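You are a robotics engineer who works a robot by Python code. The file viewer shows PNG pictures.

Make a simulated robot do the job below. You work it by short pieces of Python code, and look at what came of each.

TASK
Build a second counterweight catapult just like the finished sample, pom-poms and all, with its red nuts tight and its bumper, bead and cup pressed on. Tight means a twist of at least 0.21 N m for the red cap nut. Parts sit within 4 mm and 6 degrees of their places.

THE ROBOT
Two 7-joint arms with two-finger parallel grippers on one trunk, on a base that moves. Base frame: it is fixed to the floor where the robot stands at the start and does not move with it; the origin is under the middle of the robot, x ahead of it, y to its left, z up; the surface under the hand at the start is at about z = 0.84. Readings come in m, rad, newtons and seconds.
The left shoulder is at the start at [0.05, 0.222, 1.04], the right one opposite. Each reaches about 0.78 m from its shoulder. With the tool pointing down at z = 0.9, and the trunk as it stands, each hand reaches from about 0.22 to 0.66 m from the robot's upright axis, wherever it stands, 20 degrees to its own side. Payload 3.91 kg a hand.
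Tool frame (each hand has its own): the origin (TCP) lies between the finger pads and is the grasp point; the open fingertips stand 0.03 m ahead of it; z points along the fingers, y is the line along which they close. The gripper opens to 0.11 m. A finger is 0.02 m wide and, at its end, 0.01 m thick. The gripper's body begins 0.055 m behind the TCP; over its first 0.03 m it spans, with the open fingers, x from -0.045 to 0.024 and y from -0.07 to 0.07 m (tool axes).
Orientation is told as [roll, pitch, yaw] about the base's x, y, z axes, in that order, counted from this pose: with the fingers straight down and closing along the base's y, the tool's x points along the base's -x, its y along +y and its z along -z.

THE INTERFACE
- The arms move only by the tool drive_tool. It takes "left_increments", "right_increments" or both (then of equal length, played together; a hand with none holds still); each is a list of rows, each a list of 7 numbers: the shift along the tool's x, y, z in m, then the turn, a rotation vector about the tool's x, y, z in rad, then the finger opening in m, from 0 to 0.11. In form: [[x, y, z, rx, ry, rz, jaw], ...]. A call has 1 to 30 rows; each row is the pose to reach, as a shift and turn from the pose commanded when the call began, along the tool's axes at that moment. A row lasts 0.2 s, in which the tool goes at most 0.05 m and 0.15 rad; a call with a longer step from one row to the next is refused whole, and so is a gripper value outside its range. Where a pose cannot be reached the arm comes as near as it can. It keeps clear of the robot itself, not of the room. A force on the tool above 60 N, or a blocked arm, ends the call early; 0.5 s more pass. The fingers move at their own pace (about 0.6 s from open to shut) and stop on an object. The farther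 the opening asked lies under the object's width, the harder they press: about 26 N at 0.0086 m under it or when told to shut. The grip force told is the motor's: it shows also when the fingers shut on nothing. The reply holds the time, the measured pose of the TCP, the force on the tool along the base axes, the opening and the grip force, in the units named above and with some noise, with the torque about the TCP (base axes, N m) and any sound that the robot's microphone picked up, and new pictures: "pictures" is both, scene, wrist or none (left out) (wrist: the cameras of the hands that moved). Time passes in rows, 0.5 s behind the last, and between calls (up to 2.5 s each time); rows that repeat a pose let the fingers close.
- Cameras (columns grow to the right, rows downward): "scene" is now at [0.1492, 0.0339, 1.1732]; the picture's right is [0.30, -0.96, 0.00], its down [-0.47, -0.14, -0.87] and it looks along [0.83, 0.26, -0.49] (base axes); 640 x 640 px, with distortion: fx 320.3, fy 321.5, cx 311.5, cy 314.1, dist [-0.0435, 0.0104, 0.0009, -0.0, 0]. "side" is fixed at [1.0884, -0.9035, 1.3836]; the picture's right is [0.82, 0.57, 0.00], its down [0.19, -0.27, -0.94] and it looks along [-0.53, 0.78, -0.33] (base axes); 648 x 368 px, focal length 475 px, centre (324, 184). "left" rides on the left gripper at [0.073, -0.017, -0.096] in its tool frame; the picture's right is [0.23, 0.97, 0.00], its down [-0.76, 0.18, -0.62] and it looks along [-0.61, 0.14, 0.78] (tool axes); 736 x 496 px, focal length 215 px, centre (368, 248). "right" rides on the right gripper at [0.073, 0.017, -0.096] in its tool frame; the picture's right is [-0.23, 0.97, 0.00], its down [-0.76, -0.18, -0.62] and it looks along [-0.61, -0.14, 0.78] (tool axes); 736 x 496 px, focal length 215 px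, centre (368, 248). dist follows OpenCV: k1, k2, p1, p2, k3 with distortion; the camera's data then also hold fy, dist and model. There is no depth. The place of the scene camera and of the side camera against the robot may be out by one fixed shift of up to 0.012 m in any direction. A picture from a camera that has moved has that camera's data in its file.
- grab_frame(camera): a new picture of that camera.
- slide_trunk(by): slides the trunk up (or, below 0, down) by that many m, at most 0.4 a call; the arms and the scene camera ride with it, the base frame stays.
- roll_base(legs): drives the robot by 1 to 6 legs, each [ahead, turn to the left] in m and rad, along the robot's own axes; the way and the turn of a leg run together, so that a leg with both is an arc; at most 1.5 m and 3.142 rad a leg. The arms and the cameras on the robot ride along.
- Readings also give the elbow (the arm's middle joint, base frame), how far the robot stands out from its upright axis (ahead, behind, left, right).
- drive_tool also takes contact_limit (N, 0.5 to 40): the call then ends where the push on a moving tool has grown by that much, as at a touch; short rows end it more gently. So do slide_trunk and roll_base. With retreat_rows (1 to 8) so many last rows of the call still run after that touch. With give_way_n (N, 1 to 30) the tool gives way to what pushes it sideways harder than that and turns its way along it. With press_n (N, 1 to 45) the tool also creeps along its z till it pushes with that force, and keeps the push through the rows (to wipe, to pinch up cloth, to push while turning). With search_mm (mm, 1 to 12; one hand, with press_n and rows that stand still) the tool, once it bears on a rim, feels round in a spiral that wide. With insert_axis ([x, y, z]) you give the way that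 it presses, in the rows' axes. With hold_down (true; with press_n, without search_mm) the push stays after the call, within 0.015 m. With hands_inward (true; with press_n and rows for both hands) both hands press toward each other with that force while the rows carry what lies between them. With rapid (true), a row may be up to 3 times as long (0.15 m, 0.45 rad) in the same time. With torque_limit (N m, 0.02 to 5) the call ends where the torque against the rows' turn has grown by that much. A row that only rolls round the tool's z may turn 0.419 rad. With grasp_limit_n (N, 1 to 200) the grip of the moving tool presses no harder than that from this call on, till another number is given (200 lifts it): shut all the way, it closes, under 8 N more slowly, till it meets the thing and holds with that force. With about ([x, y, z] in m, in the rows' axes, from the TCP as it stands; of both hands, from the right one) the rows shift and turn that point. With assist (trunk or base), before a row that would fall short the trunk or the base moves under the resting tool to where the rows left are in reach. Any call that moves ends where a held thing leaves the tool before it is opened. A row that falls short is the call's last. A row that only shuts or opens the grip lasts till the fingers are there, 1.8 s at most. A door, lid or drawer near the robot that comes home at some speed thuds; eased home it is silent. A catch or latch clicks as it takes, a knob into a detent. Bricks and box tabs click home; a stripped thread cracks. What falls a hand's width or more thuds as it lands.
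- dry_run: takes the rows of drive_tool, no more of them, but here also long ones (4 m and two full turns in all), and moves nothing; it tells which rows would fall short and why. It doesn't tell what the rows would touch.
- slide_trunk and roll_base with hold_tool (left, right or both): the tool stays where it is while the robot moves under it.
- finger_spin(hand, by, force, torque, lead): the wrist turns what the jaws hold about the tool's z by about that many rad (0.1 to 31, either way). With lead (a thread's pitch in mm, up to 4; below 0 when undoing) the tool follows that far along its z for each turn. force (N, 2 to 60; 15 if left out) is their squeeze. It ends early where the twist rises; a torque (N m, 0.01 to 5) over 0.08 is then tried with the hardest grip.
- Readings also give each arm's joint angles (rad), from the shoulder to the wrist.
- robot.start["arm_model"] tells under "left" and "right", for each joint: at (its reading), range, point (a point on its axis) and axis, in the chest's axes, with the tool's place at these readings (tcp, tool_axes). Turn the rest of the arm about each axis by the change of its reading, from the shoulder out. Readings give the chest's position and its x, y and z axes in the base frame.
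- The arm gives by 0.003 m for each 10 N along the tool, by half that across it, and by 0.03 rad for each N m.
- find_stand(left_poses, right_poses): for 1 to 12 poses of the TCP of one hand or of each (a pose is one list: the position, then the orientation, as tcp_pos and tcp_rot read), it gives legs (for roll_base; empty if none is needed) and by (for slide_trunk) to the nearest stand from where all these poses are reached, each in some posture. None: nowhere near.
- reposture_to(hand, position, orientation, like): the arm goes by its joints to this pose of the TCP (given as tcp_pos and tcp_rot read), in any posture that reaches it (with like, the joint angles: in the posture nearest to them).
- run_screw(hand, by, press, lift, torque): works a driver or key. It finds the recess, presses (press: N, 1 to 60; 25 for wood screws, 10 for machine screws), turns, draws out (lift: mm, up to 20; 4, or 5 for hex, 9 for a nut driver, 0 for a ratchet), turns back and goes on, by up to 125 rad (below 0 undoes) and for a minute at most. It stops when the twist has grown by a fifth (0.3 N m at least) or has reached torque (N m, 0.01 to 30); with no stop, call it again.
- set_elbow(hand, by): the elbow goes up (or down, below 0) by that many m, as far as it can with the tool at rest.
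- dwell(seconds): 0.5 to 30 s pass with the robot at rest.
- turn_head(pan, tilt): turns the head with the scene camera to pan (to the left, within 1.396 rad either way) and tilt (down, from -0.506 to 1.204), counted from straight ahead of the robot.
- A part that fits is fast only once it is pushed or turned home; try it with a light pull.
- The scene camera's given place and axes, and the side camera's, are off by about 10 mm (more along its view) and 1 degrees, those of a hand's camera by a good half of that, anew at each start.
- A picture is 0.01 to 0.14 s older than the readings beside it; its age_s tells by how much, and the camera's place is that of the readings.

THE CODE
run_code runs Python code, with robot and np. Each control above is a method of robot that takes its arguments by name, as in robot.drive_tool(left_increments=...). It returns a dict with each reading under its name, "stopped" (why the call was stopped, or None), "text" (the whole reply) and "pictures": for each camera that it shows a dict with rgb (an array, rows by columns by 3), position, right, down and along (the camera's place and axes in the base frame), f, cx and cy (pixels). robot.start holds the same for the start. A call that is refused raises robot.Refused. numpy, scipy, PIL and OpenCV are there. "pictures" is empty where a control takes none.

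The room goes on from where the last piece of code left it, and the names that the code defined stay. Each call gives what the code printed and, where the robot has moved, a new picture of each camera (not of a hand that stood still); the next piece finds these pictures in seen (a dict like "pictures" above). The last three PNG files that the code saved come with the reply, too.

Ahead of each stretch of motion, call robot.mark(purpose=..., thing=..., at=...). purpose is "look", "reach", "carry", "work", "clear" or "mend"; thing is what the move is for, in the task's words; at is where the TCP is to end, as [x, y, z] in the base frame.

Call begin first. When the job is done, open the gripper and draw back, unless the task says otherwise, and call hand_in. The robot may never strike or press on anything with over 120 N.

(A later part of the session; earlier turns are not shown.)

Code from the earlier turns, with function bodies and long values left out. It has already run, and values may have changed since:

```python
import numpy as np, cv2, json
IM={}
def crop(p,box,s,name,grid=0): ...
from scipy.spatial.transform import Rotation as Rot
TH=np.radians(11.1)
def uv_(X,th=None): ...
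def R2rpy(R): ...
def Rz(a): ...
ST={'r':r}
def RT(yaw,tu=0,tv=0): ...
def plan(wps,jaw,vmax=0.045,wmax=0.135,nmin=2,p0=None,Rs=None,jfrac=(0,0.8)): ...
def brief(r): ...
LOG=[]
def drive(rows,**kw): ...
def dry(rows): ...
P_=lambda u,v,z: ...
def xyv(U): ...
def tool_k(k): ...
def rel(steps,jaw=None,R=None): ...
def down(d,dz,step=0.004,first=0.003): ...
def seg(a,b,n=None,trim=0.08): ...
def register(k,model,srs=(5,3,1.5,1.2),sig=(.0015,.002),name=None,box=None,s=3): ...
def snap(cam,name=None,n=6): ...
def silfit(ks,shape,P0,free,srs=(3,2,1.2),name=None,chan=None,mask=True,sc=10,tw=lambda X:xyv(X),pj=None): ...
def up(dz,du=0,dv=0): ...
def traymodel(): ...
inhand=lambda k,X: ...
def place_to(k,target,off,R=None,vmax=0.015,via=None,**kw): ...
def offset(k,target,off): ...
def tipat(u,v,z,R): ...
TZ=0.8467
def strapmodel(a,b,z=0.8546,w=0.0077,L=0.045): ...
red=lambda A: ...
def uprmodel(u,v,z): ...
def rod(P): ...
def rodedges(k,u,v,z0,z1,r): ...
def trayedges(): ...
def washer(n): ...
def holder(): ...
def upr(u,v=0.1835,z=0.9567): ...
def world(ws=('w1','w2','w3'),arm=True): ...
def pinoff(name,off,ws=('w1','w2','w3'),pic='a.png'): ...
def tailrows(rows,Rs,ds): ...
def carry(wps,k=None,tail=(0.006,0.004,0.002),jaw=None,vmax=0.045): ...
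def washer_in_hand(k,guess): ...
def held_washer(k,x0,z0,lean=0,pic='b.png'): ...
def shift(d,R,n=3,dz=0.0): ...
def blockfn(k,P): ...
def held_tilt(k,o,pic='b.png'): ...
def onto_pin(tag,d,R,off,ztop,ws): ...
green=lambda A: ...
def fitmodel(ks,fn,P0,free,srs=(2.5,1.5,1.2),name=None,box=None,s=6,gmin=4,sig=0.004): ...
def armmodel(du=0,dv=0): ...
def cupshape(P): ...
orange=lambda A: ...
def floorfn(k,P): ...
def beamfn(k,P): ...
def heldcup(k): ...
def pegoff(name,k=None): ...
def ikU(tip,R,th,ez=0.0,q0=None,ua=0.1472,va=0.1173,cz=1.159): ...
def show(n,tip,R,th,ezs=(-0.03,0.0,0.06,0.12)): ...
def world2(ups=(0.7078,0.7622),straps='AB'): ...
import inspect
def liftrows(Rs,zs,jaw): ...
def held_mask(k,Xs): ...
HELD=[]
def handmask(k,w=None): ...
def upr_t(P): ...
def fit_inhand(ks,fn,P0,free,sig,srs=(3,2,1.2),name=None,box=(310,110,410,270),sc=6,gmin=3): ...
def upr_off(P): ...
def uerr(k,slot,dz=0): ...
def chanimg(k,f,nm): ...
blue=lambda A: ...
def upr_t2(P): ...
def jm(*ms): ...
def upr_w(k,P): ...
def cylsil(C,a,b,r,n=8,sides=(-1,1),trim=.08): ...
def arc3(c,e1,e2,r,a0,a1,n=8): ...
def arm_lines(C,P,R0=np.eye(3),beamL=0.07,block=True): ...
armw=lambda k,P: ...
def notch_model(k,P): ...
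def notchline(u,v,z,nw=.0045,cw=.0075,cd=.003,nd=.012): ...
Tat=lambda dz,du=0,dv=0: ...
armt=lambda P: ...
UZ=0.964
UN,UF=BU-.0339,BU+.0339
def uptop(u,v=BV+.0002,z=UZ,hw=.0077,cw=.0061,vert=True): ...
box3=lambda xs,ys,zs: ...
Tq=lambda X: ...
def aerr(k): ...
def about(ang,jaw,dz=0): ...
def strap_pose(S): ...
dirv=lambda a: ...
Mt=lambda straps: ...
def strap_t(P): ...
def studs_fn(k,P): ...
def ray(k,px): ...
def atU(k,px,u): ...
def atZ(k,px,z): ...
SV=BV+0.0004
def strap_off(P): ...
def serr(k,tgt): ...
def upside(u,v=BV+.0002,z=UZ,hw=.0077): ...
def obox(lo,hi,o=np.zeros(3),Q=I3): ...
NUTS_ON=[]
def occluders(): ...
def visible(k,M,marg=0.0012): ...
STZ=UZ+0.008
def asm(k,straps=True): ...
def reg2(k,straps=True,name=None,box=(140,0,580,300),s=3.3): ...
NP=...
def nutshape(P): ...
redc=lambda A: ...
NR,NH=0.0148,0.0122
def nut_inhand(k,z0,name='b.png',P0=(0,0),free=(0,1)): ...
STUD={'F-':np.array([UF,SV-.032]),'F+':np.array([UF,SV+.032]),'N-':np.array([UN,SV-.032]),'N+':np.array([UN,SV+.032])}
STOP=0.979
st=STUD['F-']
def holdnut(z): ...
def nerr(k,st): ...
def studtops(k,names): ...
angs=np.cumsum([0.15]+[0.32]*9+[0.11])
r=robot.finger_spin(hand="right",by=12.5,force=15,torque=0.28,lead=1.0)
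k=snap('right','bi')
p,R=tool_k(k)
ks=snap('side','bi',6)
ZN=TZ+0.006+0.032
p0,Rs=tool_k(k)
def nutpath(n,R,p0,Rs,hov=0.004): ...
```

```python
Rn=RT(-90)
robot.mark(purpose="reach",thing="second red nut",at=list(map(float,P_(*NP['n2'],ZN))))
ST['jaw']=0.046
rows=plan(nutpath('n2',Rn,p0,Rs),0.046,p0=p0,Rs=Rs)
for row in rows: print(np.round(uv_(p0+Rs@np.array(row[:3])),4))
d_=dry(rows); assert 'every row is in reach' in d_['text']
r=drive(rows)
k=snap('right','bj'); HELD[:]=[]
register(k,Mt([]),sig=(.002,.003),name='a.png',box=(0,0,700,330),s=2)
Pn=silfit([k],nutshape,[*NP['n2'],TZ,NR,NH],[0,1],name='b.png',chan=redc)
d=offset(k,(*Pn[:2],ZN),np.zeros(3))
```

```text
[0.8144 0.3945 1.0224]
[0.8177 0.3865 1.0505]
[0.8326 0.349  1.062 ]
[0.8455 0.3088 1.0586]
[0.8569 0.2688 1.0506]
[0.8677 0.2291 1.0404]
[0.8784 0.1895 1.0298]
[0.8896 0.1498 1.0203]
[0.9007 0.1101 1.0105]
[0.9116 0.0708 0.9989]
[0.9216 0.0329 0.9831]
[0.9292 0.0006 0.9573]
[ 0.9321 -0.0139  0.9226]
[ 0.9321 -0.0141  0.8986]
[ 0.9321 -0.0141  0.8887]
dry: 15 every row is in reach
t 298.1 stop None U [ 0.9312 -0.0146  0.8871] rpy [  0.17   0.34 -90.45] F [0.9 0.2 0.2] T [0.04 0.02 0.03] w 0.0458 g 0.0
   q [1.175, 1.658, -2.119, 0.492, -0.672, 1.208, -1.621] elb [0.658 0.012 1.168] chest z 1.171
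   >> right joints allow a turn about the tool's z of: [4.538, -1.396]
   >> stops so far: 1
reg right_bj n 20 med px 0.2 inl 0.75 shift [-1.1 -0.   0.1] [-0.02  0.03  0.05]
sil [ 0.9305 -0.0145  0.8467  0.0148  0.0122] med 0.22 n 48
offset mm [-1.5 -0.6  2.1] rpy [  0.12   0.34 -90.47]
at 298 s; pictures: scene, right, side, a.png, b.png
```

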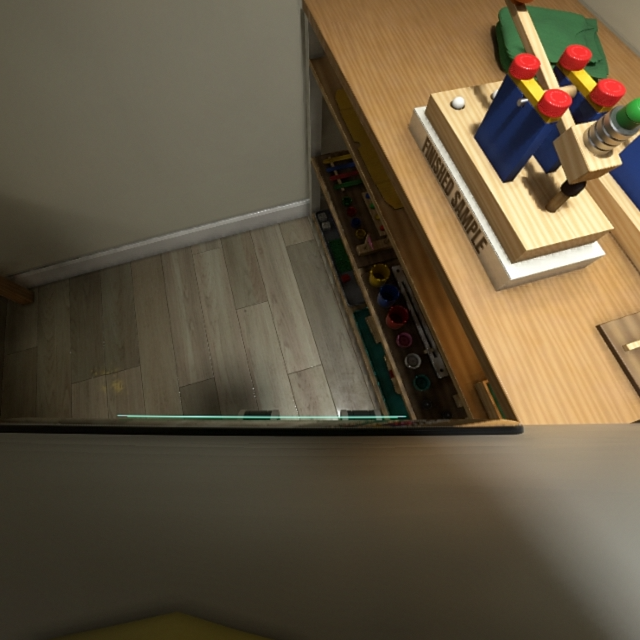

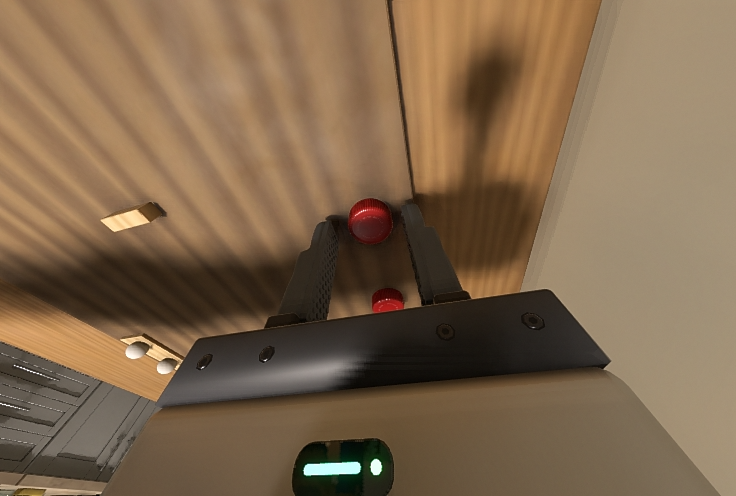

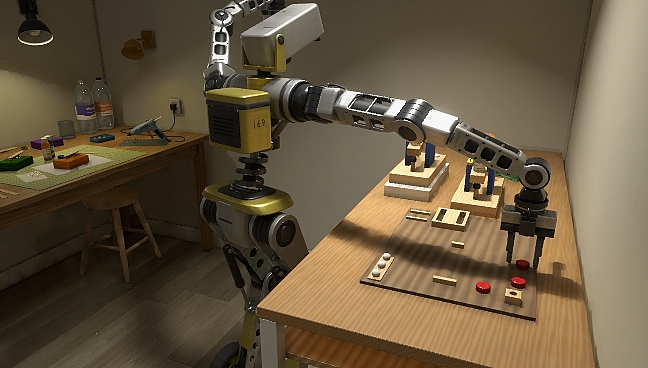

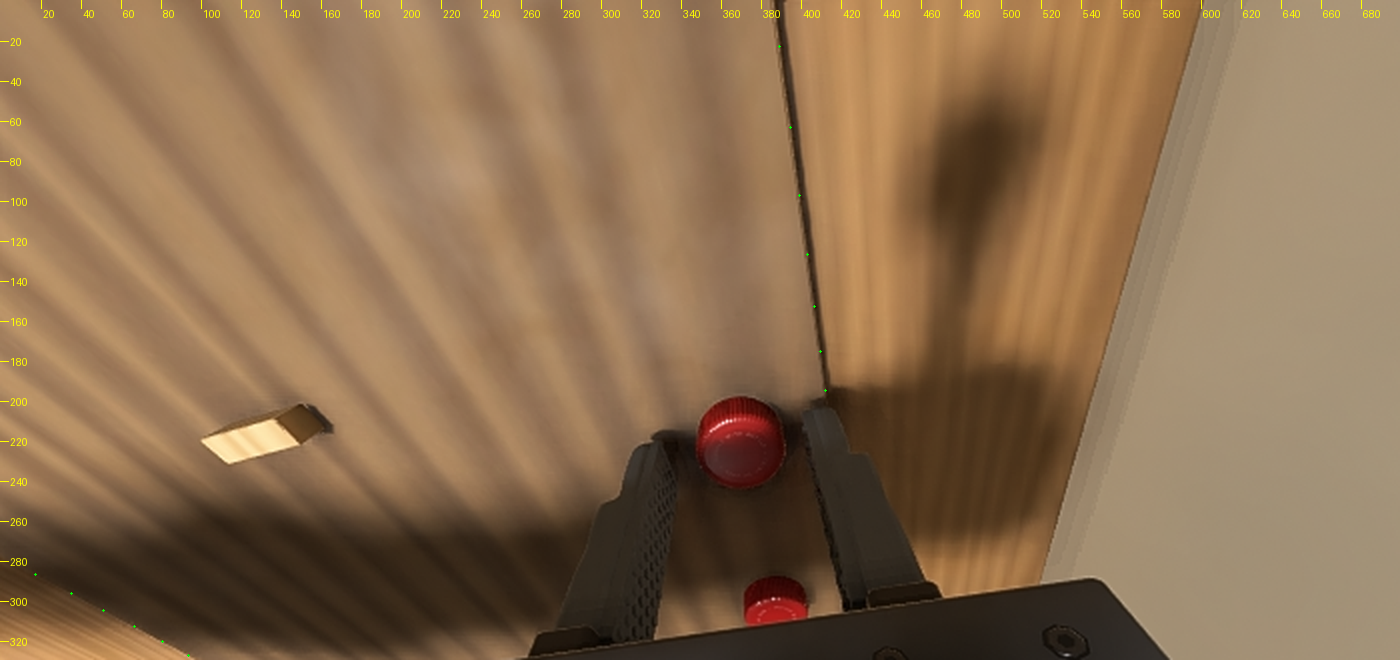

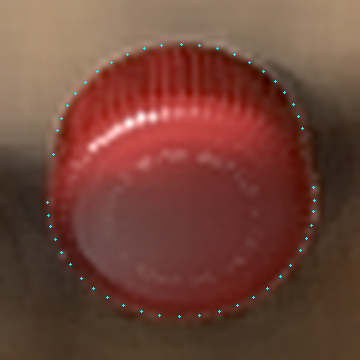

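```python
rows=rel([(0.0008,0.0007,-0.0018),(0.0008,0.0007,-0.002)],R=Rn); rows[1][6]=0.0
r=drive(rows)
k=snap('right','bk'); register(k,Mt([]),sig=(.002,.003)); p0,Rs=tool_k(k)
zN=uv_(p0)[2]-TZ; PN=nut_inhand(k,zN); PNz=nut_inhand(k,zN,free=(0,1,2),name=None)
assert 0.028<r['right_gripper_width']<0.031
offN=np.array([PN[0],0,zN]); st=STUD['F+']+[-0.0008,0]; T=P_(*st,STOP)-Rn@offN
robot.mark(purpose="carry",thing="second red nut",at=list(map(float,T-[0,0,0.003])))
W=[(p0+xyv((-0.004,0.006,0.04)),Rs),(P_(0.875,0.20,1.02),Rn),(P_(0.835,0.375,1.056),Rn),(T+xyv((0.001,-0.010,0.034)),Rn),(T+[0,0,0.020],Rn),(T+[0,0,0.003],Rn)]
r=carry(W,k=k,tail=(0.004,0.002))
k=snap('right','bl')
HELD[:]=[]; PN=nut_inhand(k,zN); holdnut(zN)
reg2(k,name='a.png'); studtops(k,['N+','N-'])
d=nerr(k,st)
```

```text
t 299.0 stop None U [ 0.9315 -0.0139  0.886 ] rpy [  0.17   0.46 -90.28] F [-0.9 -0.3  0.1] T [-0.   -0.01  0.02] w 0.0292 g 26.5
   q [1.175, 1.651, -2.136, 0.485, -0.651, 1.204, -1.632] elb [0.658 0.014 1.164] chest z 1.171
   >> right joints allow a turn about the tool's z of: [4.538, -1.396]
   >> stops so far: 1
reg right_bk n 19 med px 0.37 inl 0.68 shift [-1.7 -0.  -1.5] [ 0.01 -0.03  0.05]
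sil [ 0.0004 -0.0002 -0.0392  0.0148  0.0122] med 0.07 n 27
sil [ 0.0006 -0.0002 -0.0389  0.0148  0.0122] med 0.04 n 27
dry: 17 every row is in reach
t 302.7 stop None U [0.8172 0.4593 1.0181] rpy [ -0.23  -0.17 -89.77] F [ 0.3 -0.3 -0.1] T [ 0.03 -0.01  0.01] w 0.0292 g 26.1
   q [1.417, 0.874, -0.902, 0.62, -2.084, 1.798, -0.628] elb [0.64  0.242 1.153] chest z 1.1741
   >> right joints allow a turn about the tool's z of: [3.665, -2.269]
   >> stops so far: 1
sil [ 0.0005 -0.0002 -0.0392  0.0148  0.0122] med 0.1 n 24
reg right_bl n 140 med px 0.19 inl 0.74 shift [-1.3  0.9 -2. ] [-0.12 -0.03  0.02]
N+ [278.6 236. ] [0.4  0.31]
N- dim
nut underside vs stud top [1.9 0.8 0.8] axis vs stud [2.2 0.3] rpy [ -0.16  -0.27 -89.78]
at 303 s; pictures: scene, right, side, b.png, a.png
```

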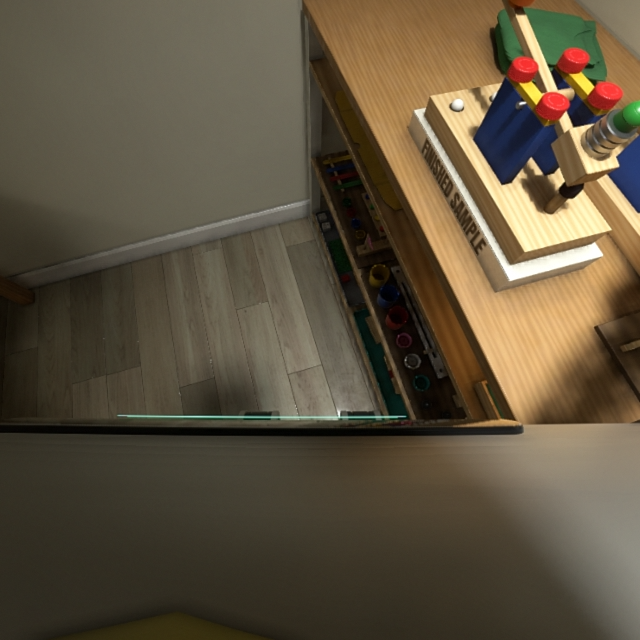

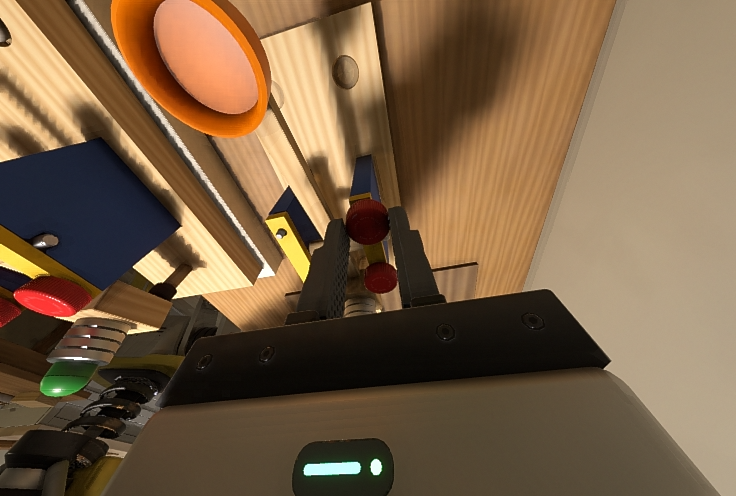

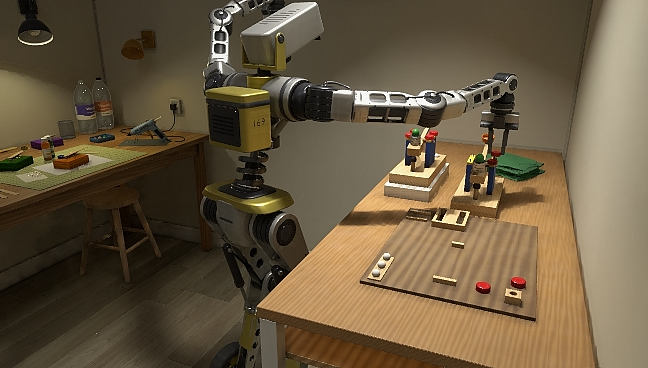

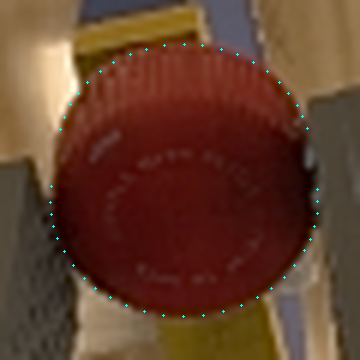

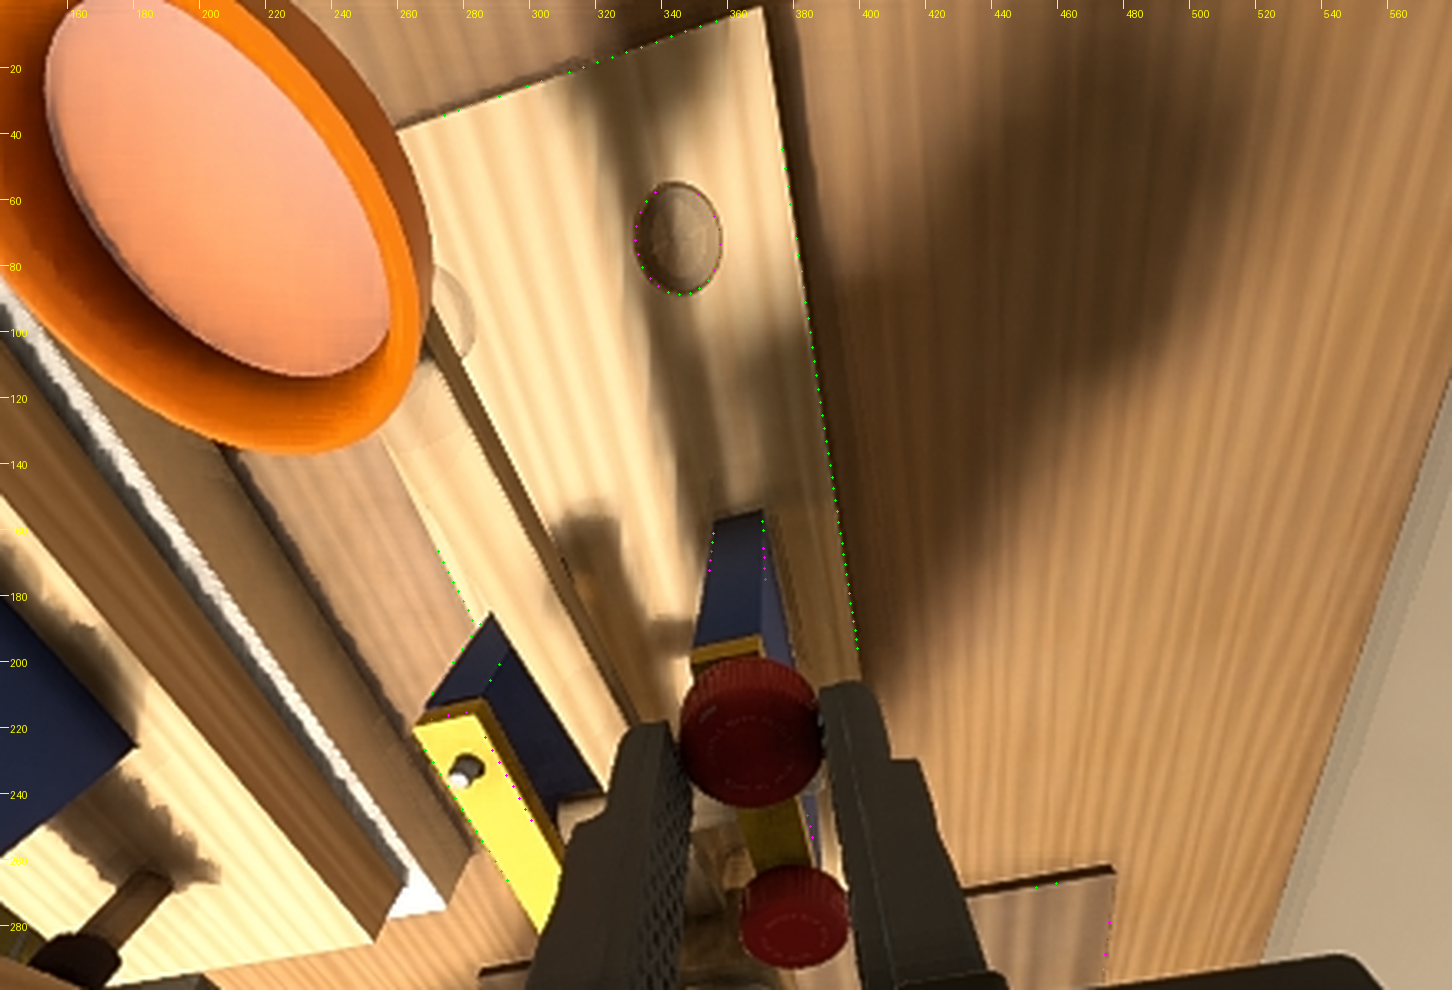

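```python
o=studtops('right_bi',['F+','N+','N-'])
Pq=silfit([k],nutshape,[*STUD['F-'],STZ,NR,NH],[0,1],name='b.png',chan=redc,mask=False)
def endfn(k,P):
    u,v=P; hw=.0076
    return [seg((u-hw,v+.045,UZ),(u+hw,v+.045,UZ),n=8),seg((u-hw,v+.045,STZ),(u+hw,v+.045,STZ),n=8),seg((u-hw,v+.045,UZ),(u-hw,v+.045,STZ),n=5),seg((u+hw,v+.045,UZ),(u+hw,v+.045,STZ),n=5),seg((u+hw,v+.005,STZ),(u+hw,v-.015,STZ),n=8)]
sv=HELD[:]; HELD[:]=[]
Pe=fitmodel([k],endfn,[UF-.001,SV],[0,1],srs=(2,1.2),name='a.png',box=(335,180,400,270),sig=.002); HELD[:]=sv
```

```text
F+ [331.6 119.2] [-1.63  0.14]
N+ [217.  157.9] [0.27 0.15]
N- [278.5 246.8] [0.24 0.77]
sil [0.814  0.3955 0.972  0.0148 0.0122] med 0.2 n 48
fit [0.8142 0.4266] med 0.14 n 35
at 303 s; pictures: b.png, a.png
```

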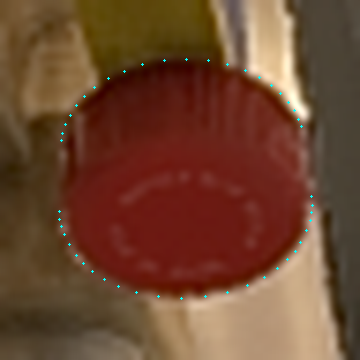

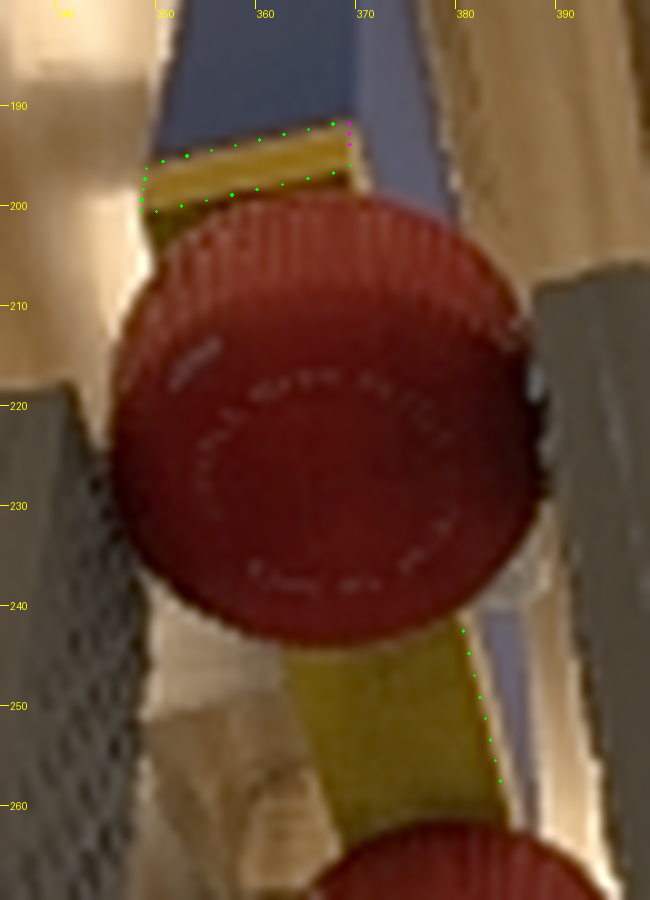

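```python
st=np.array([0.8143,0.4590]); d=nerr(k,st)
r=shift(-d[:2]*0.9,Rn,dz=0.0007)
k=snap('right','bm'); reg2(k); d=nerr(k,st)
HELD[:]=[]; Pe=fitmodel([k],endfn,[UF-.002,SV],[0,1],srs=(2,1.2),name='a.png',box=(335,180,400,270),sig=.002); holdnut(zN)
```

```text
nut underside vs stud top [2.9 0.7 0.8] axis vs stud [3.2 0.2] rpy [ -0.16  -0.27 -89.78]
t 303.3 stop None U [0.8159 0.4586 1.0188] rpy [ -0.11  -0.17 -89.77] F [0.  0.  0.6] T [ 0.04 -0.02  0.04] w 0.0292 g 25.9
   q [1.401, 0.888, -0.897, 0.658, -2.075, 1.805, -0.609] elb [0.642 0.236 1.152] chest z 1.1741
   >> right joints allow a turn about the tool's z of: [3.665, -2.443]
   >> stops so far: 1
reg right_bm n 142 med px 0.21 inl 0.78 shift [-0.3  0.5 -1.8] [-0.1  -0.06  0.06]
nut underside vs stud top [0.4 0.2 0.3] axis vs stud [ 0.6 -0.3] rpy [ -0.16  -0.29 -89.78]
fit [0.8141 0.4266] med 0.08 n 35
at 303 s; pictures: scene, side, a.png
```

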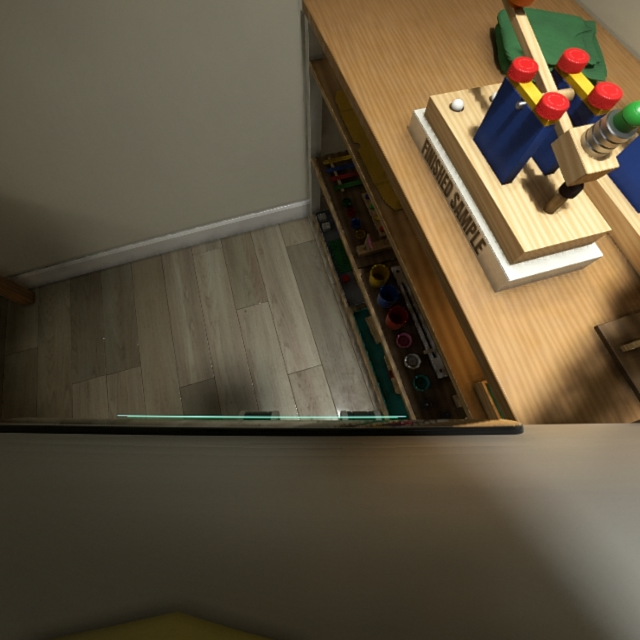

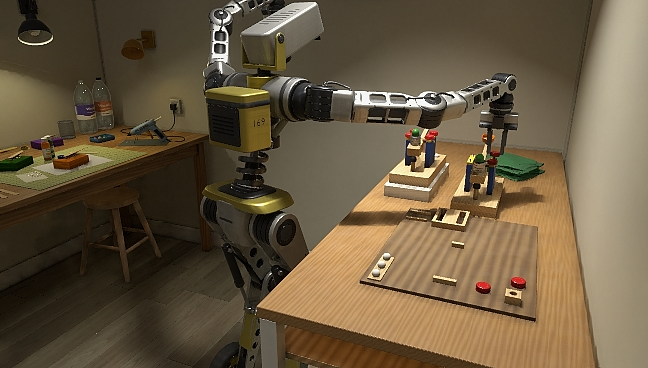

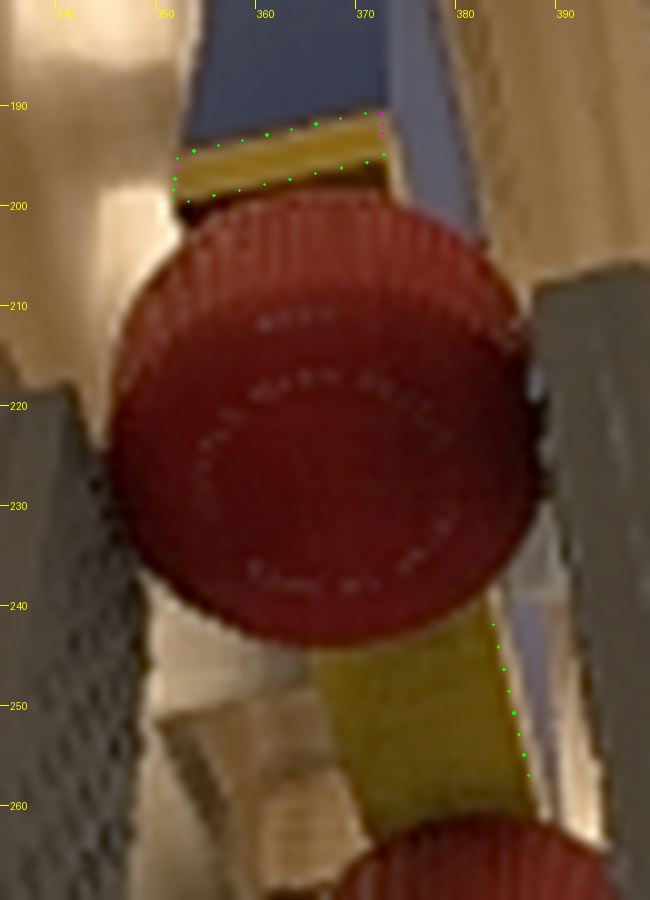

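```python
r=drive(rel(down((-0.0002,0.0),0.011,step=0.0025,first=0.001),R=Rn),contact_limit=4)
k=snap('right','bn'); HELD[:]=[]; PN=nut_inhand(k,zN); holdnut(zN); reg2(k); d=nerr(k,st)
```

```text
t 304.8 stop stopped in row 5 (right hand): the force on the tool changed by as much as was asked; the commanded pose now lies on the row's line, as far along as the tool got U [0.8154 0.4585 1.0143] rpy [ -0.11  -0.17 -89.77] F [ 0.3 -0.2  0.5] T [ 0.   -0.04 -0.01] w 0.0292 g 25.8
   q [1.388, 0.894, -0.895, 0.668, -2.068, 1.798, -0.602] elb [0.639 0.234 1.15 ] chest z 1.1741
   >> right joints allow a turn about the tool's z of: [3.665, -2.443]
   >> stops so far: 1
   >> stopped in row 5 (right hand): the force on the tool changed by as much as was asked; the commanded pose now lies on the row's line, as far along as the tool got
sil [ 0.0007 -0.     -0.0392  0.0148  0.0122] med 0.07 n 24
reg right_bn n 136 med px 0.2 inl 0.68 shift [-1.5  0.9 -2. ] [-0.15 -0.    0.04]
nut underside vs stud top [ 0.4 -0.5 -3.7] axis vs stud [ 0.4 -1.2] rpy [ -0.08  -0.23 -89.69]
at 305 s; pictures: scene, right, side, b.png
```

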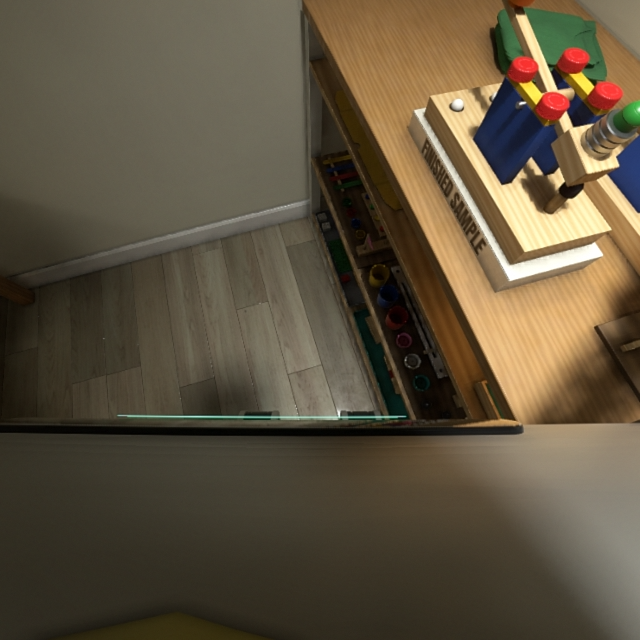

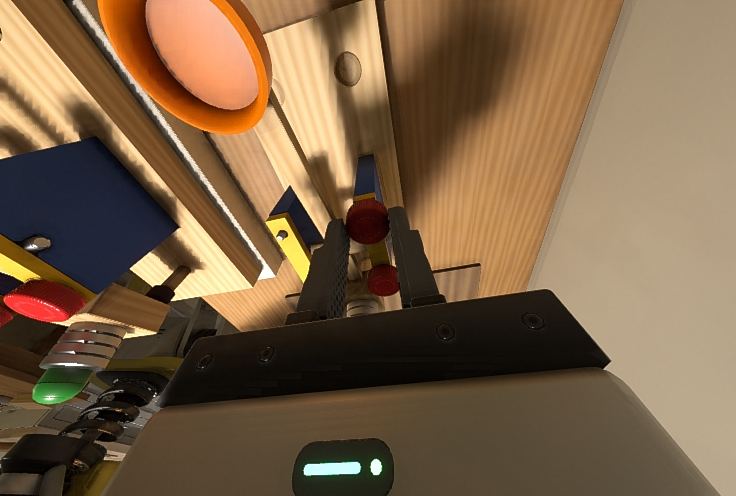

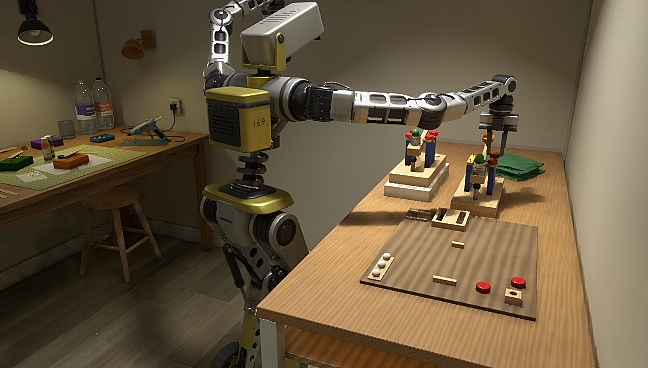

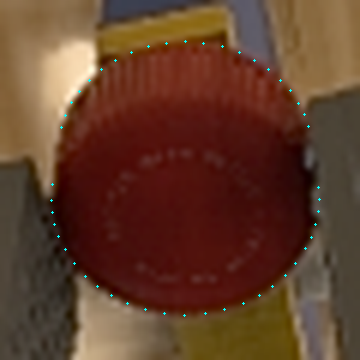

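```python
robot.mark(purpose="work",thing="second red nut",at=list(map(float,P_(*st,STZ+zN))))
rows=[[0,0,0,0,0,float(a),0.0] for a in angs]
d_=dry(rows); assert 'every row is in reach' in d_['text']
r=drive(rows,press_n=3,torque_limit=0.13)
k=snap('right','bo'); HELD[:]=[]; PN=nut_inhand(k,zN); holdnut(zN); reg2(k,name='a.png'); d=nerr(k,st)
if r['stopped'] is None and d[2]<-0.003 and abs(r['right_wrist_torque'][2])<0.1:
    r=robot.finger_spin(hand="right",by=28,force=15,torque=0.30,lead=1.0); ST['r']=r; ST['jaw']=r['right_gripper_width']; LOG.append(r); brief(r)
    k=snap('right','bp'); HELD[:]=[]; NUTS_ON[:]=[tuple(STUD['F-']),tuple(STUD['F+'])]; reg2(k,name='a.png')
    p,R=tool_k(k); print('tool',uv_(p),np.degrees(R2rpy(Rz(-TH)@R)))
    Pn=silfit([k],nutshape,[*st,STZ,NR,NH],[0,1],name='b.png',chan=redc)
ks=snap('side','bp',6); crop(IM[ks],(455,135,515,185),16,'c.png')
```

```text
dry: 11 every row is in reach
t 307.6 stop None U [0.8147 0.4604 1.0146] rpy [-0.23  0.   90.03] F [2.8 2.6 1.8] T [-0.01 -0.26  0.03] w 0.0292 g 26.3
   q [1.332, 0.853, -0.702, 0.665, -2.232, 1.836, 2.512] elb [0.633 0.244 1.142] chest z 1.1741
   >> right joints allow a turn about the tool's z of: [0.524, -5.585]
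   >> stops so far: 1
sil [ 0.0007  0.0001 -0.0392  0.0148  0.0122] med 0.16 n 26
reg right_bo n 134 med px 0.26 inl 0.74 shift [-1.3  0.2 -1.8] [-0.25 -0.02  0.19]
nut underside vs stud top [ 0.8 -0.2 -4.3] axis vs stud [0.8 0.5] rpy [-0.26  0.21 90.16]
t 373.8 stop None U [0.8155 0.4596 1.0125] rpy [-0.57 -0.4  79.26] F [-0.1  0.5 -0.5] T [0.01 0.02 0.02] w 0.0454 g 0.1
   q [1.428, 0.927, -1.051, 0.693, -1.95, 1.745, 2.758] elb [0.644 0.227 1.158] chest z 1.1741
   >> stops so far: 1
   >> fingers rolled: 19.024
   >> strokes: 7
reg right_bp n 133 med px 0.17 inl 0.79 shift [-1.  -1.3 -0.9] [-0.01  0.11 -0.06]
tool [0.8158 0.4572 1.0121] [-0.6152 -0.3988 79.2858]
sil [0.8161 0.4582 0.972  0.0148 0.0122] med 0.08 n 48
at 374 s; pictures: scene, right, side, a.png, b.png, c.png
```

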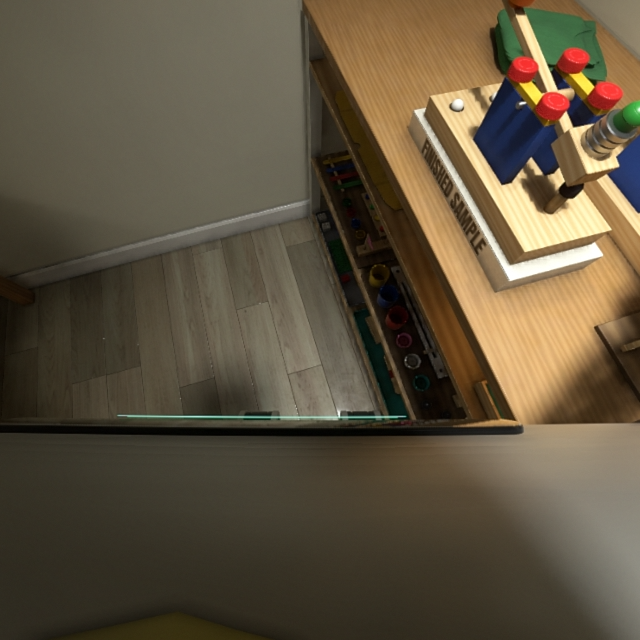

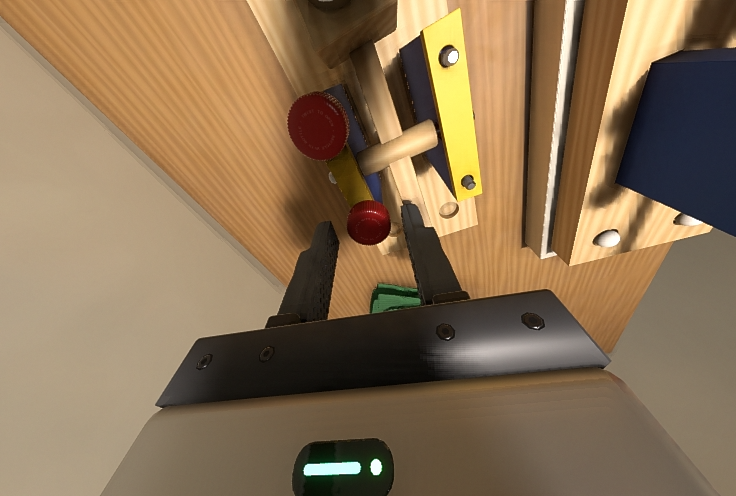

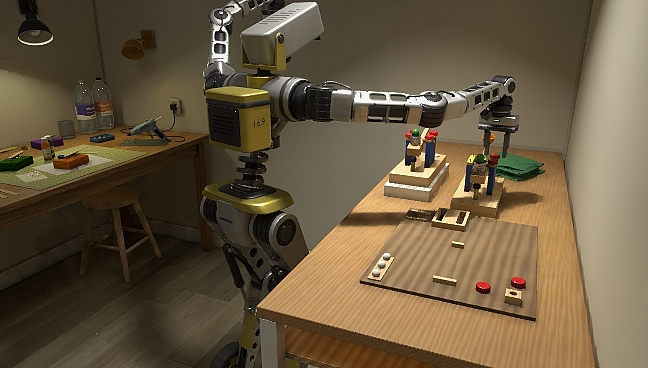

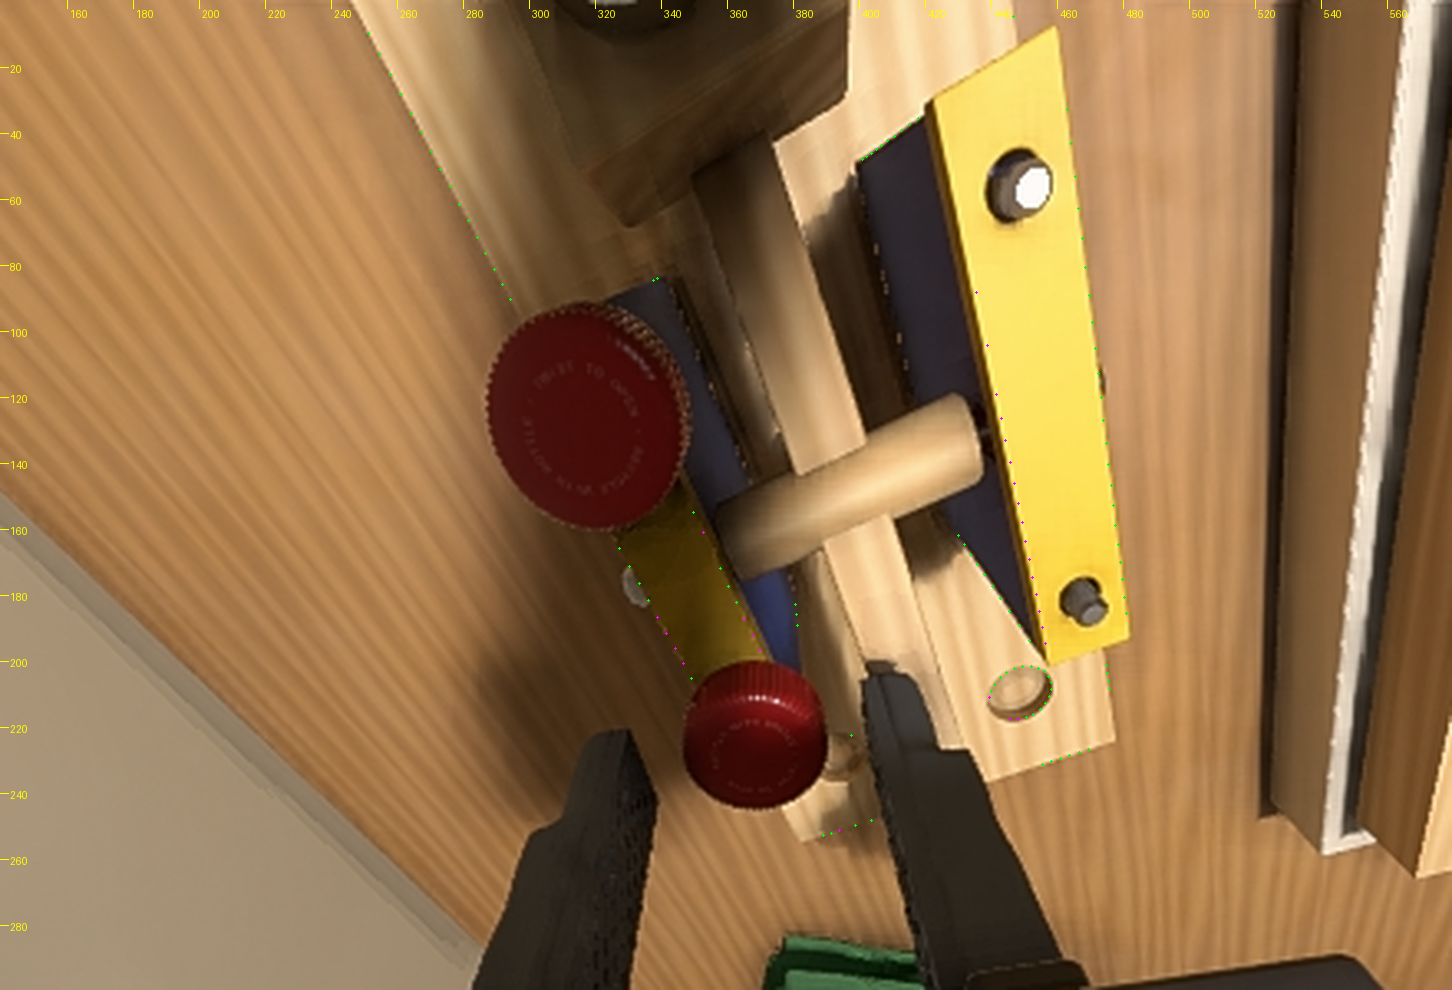

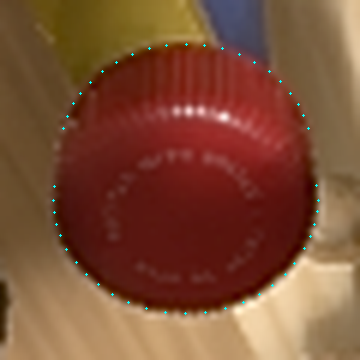

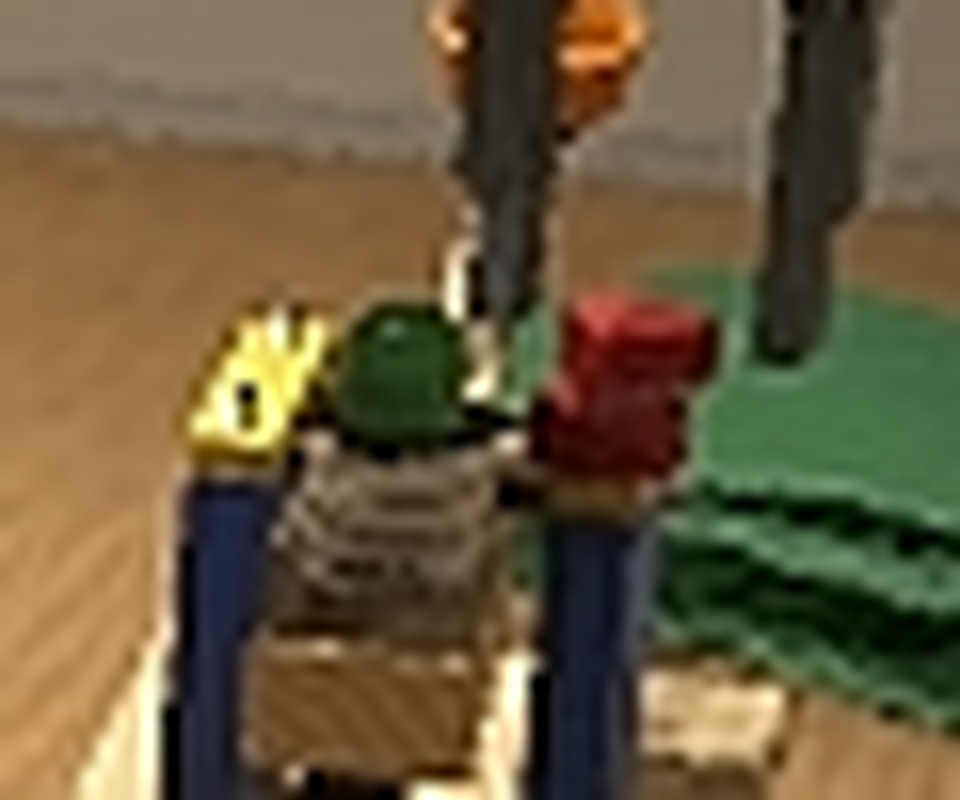

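```python
def spin(by,name,st,torque=0.30,lead=1.0):
    global r,k
    r=robot.finger_spin(hand="right",by=by,force=15,torque=torque,lead=lead); ST['r']=r; ST['jaw']=r['right_gripper_width']; LOG.append(r); brief(r)
    k=snap('right',name); HELD[:]=[]; reg2(k,name='a.png')
    p,R=tool_k(k); print('tool',uv_(p),np.degrees(R2rpy(Rz(-TH)@R)))
    Pn=silfit([k],nutshape,[*st,STZ,NR,NH],[0,1],name='b.png',chan=redc)
    return r
r=spin(10,'bq',st)
studtops(k,['N+','N-'])
ks=snap('side','bq',6); crop(IM[ks],(455,135,515,185),16,'c.png')
```

```text
t 406.3 stop the twist at the wrist rose to the torque asked for U [0.8153 0.4601 1.0125] rpy [   0.74    0.11 -100.83] F [-0.4  0.1 -0.5] T [ 0.03 -0.03  0.01] w 0.0456 g 0.0
   q [1.489, 0.939, -1.211, 0.688, -1.843, 1.71, -0.372] elb [0.646 0.227 1.166] chest z 1.1741
   >> stops so far: 1
   >> fingers rolled: 3.142
   >> strokes: 4
   >> stopped: the twist at the wrist rose to the torque asked for
reg right_bq n 162 med px 0.18 inl 0.83 shift [-0.8  0.8 -1.8] [-0.07 -0.08  0.1 ]
tool [0.8156 0.4588 1.0113] [   0.7893   -0.0137 -100.6895]
sil [0.816  0.4592 0.972  0.0148 0.0122] med 0.2 n 48
N+ [285.8 254.9] [0.51 0.41]
at 406 s; pictures: scene, right, side, a.png, b.png, c.png
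```

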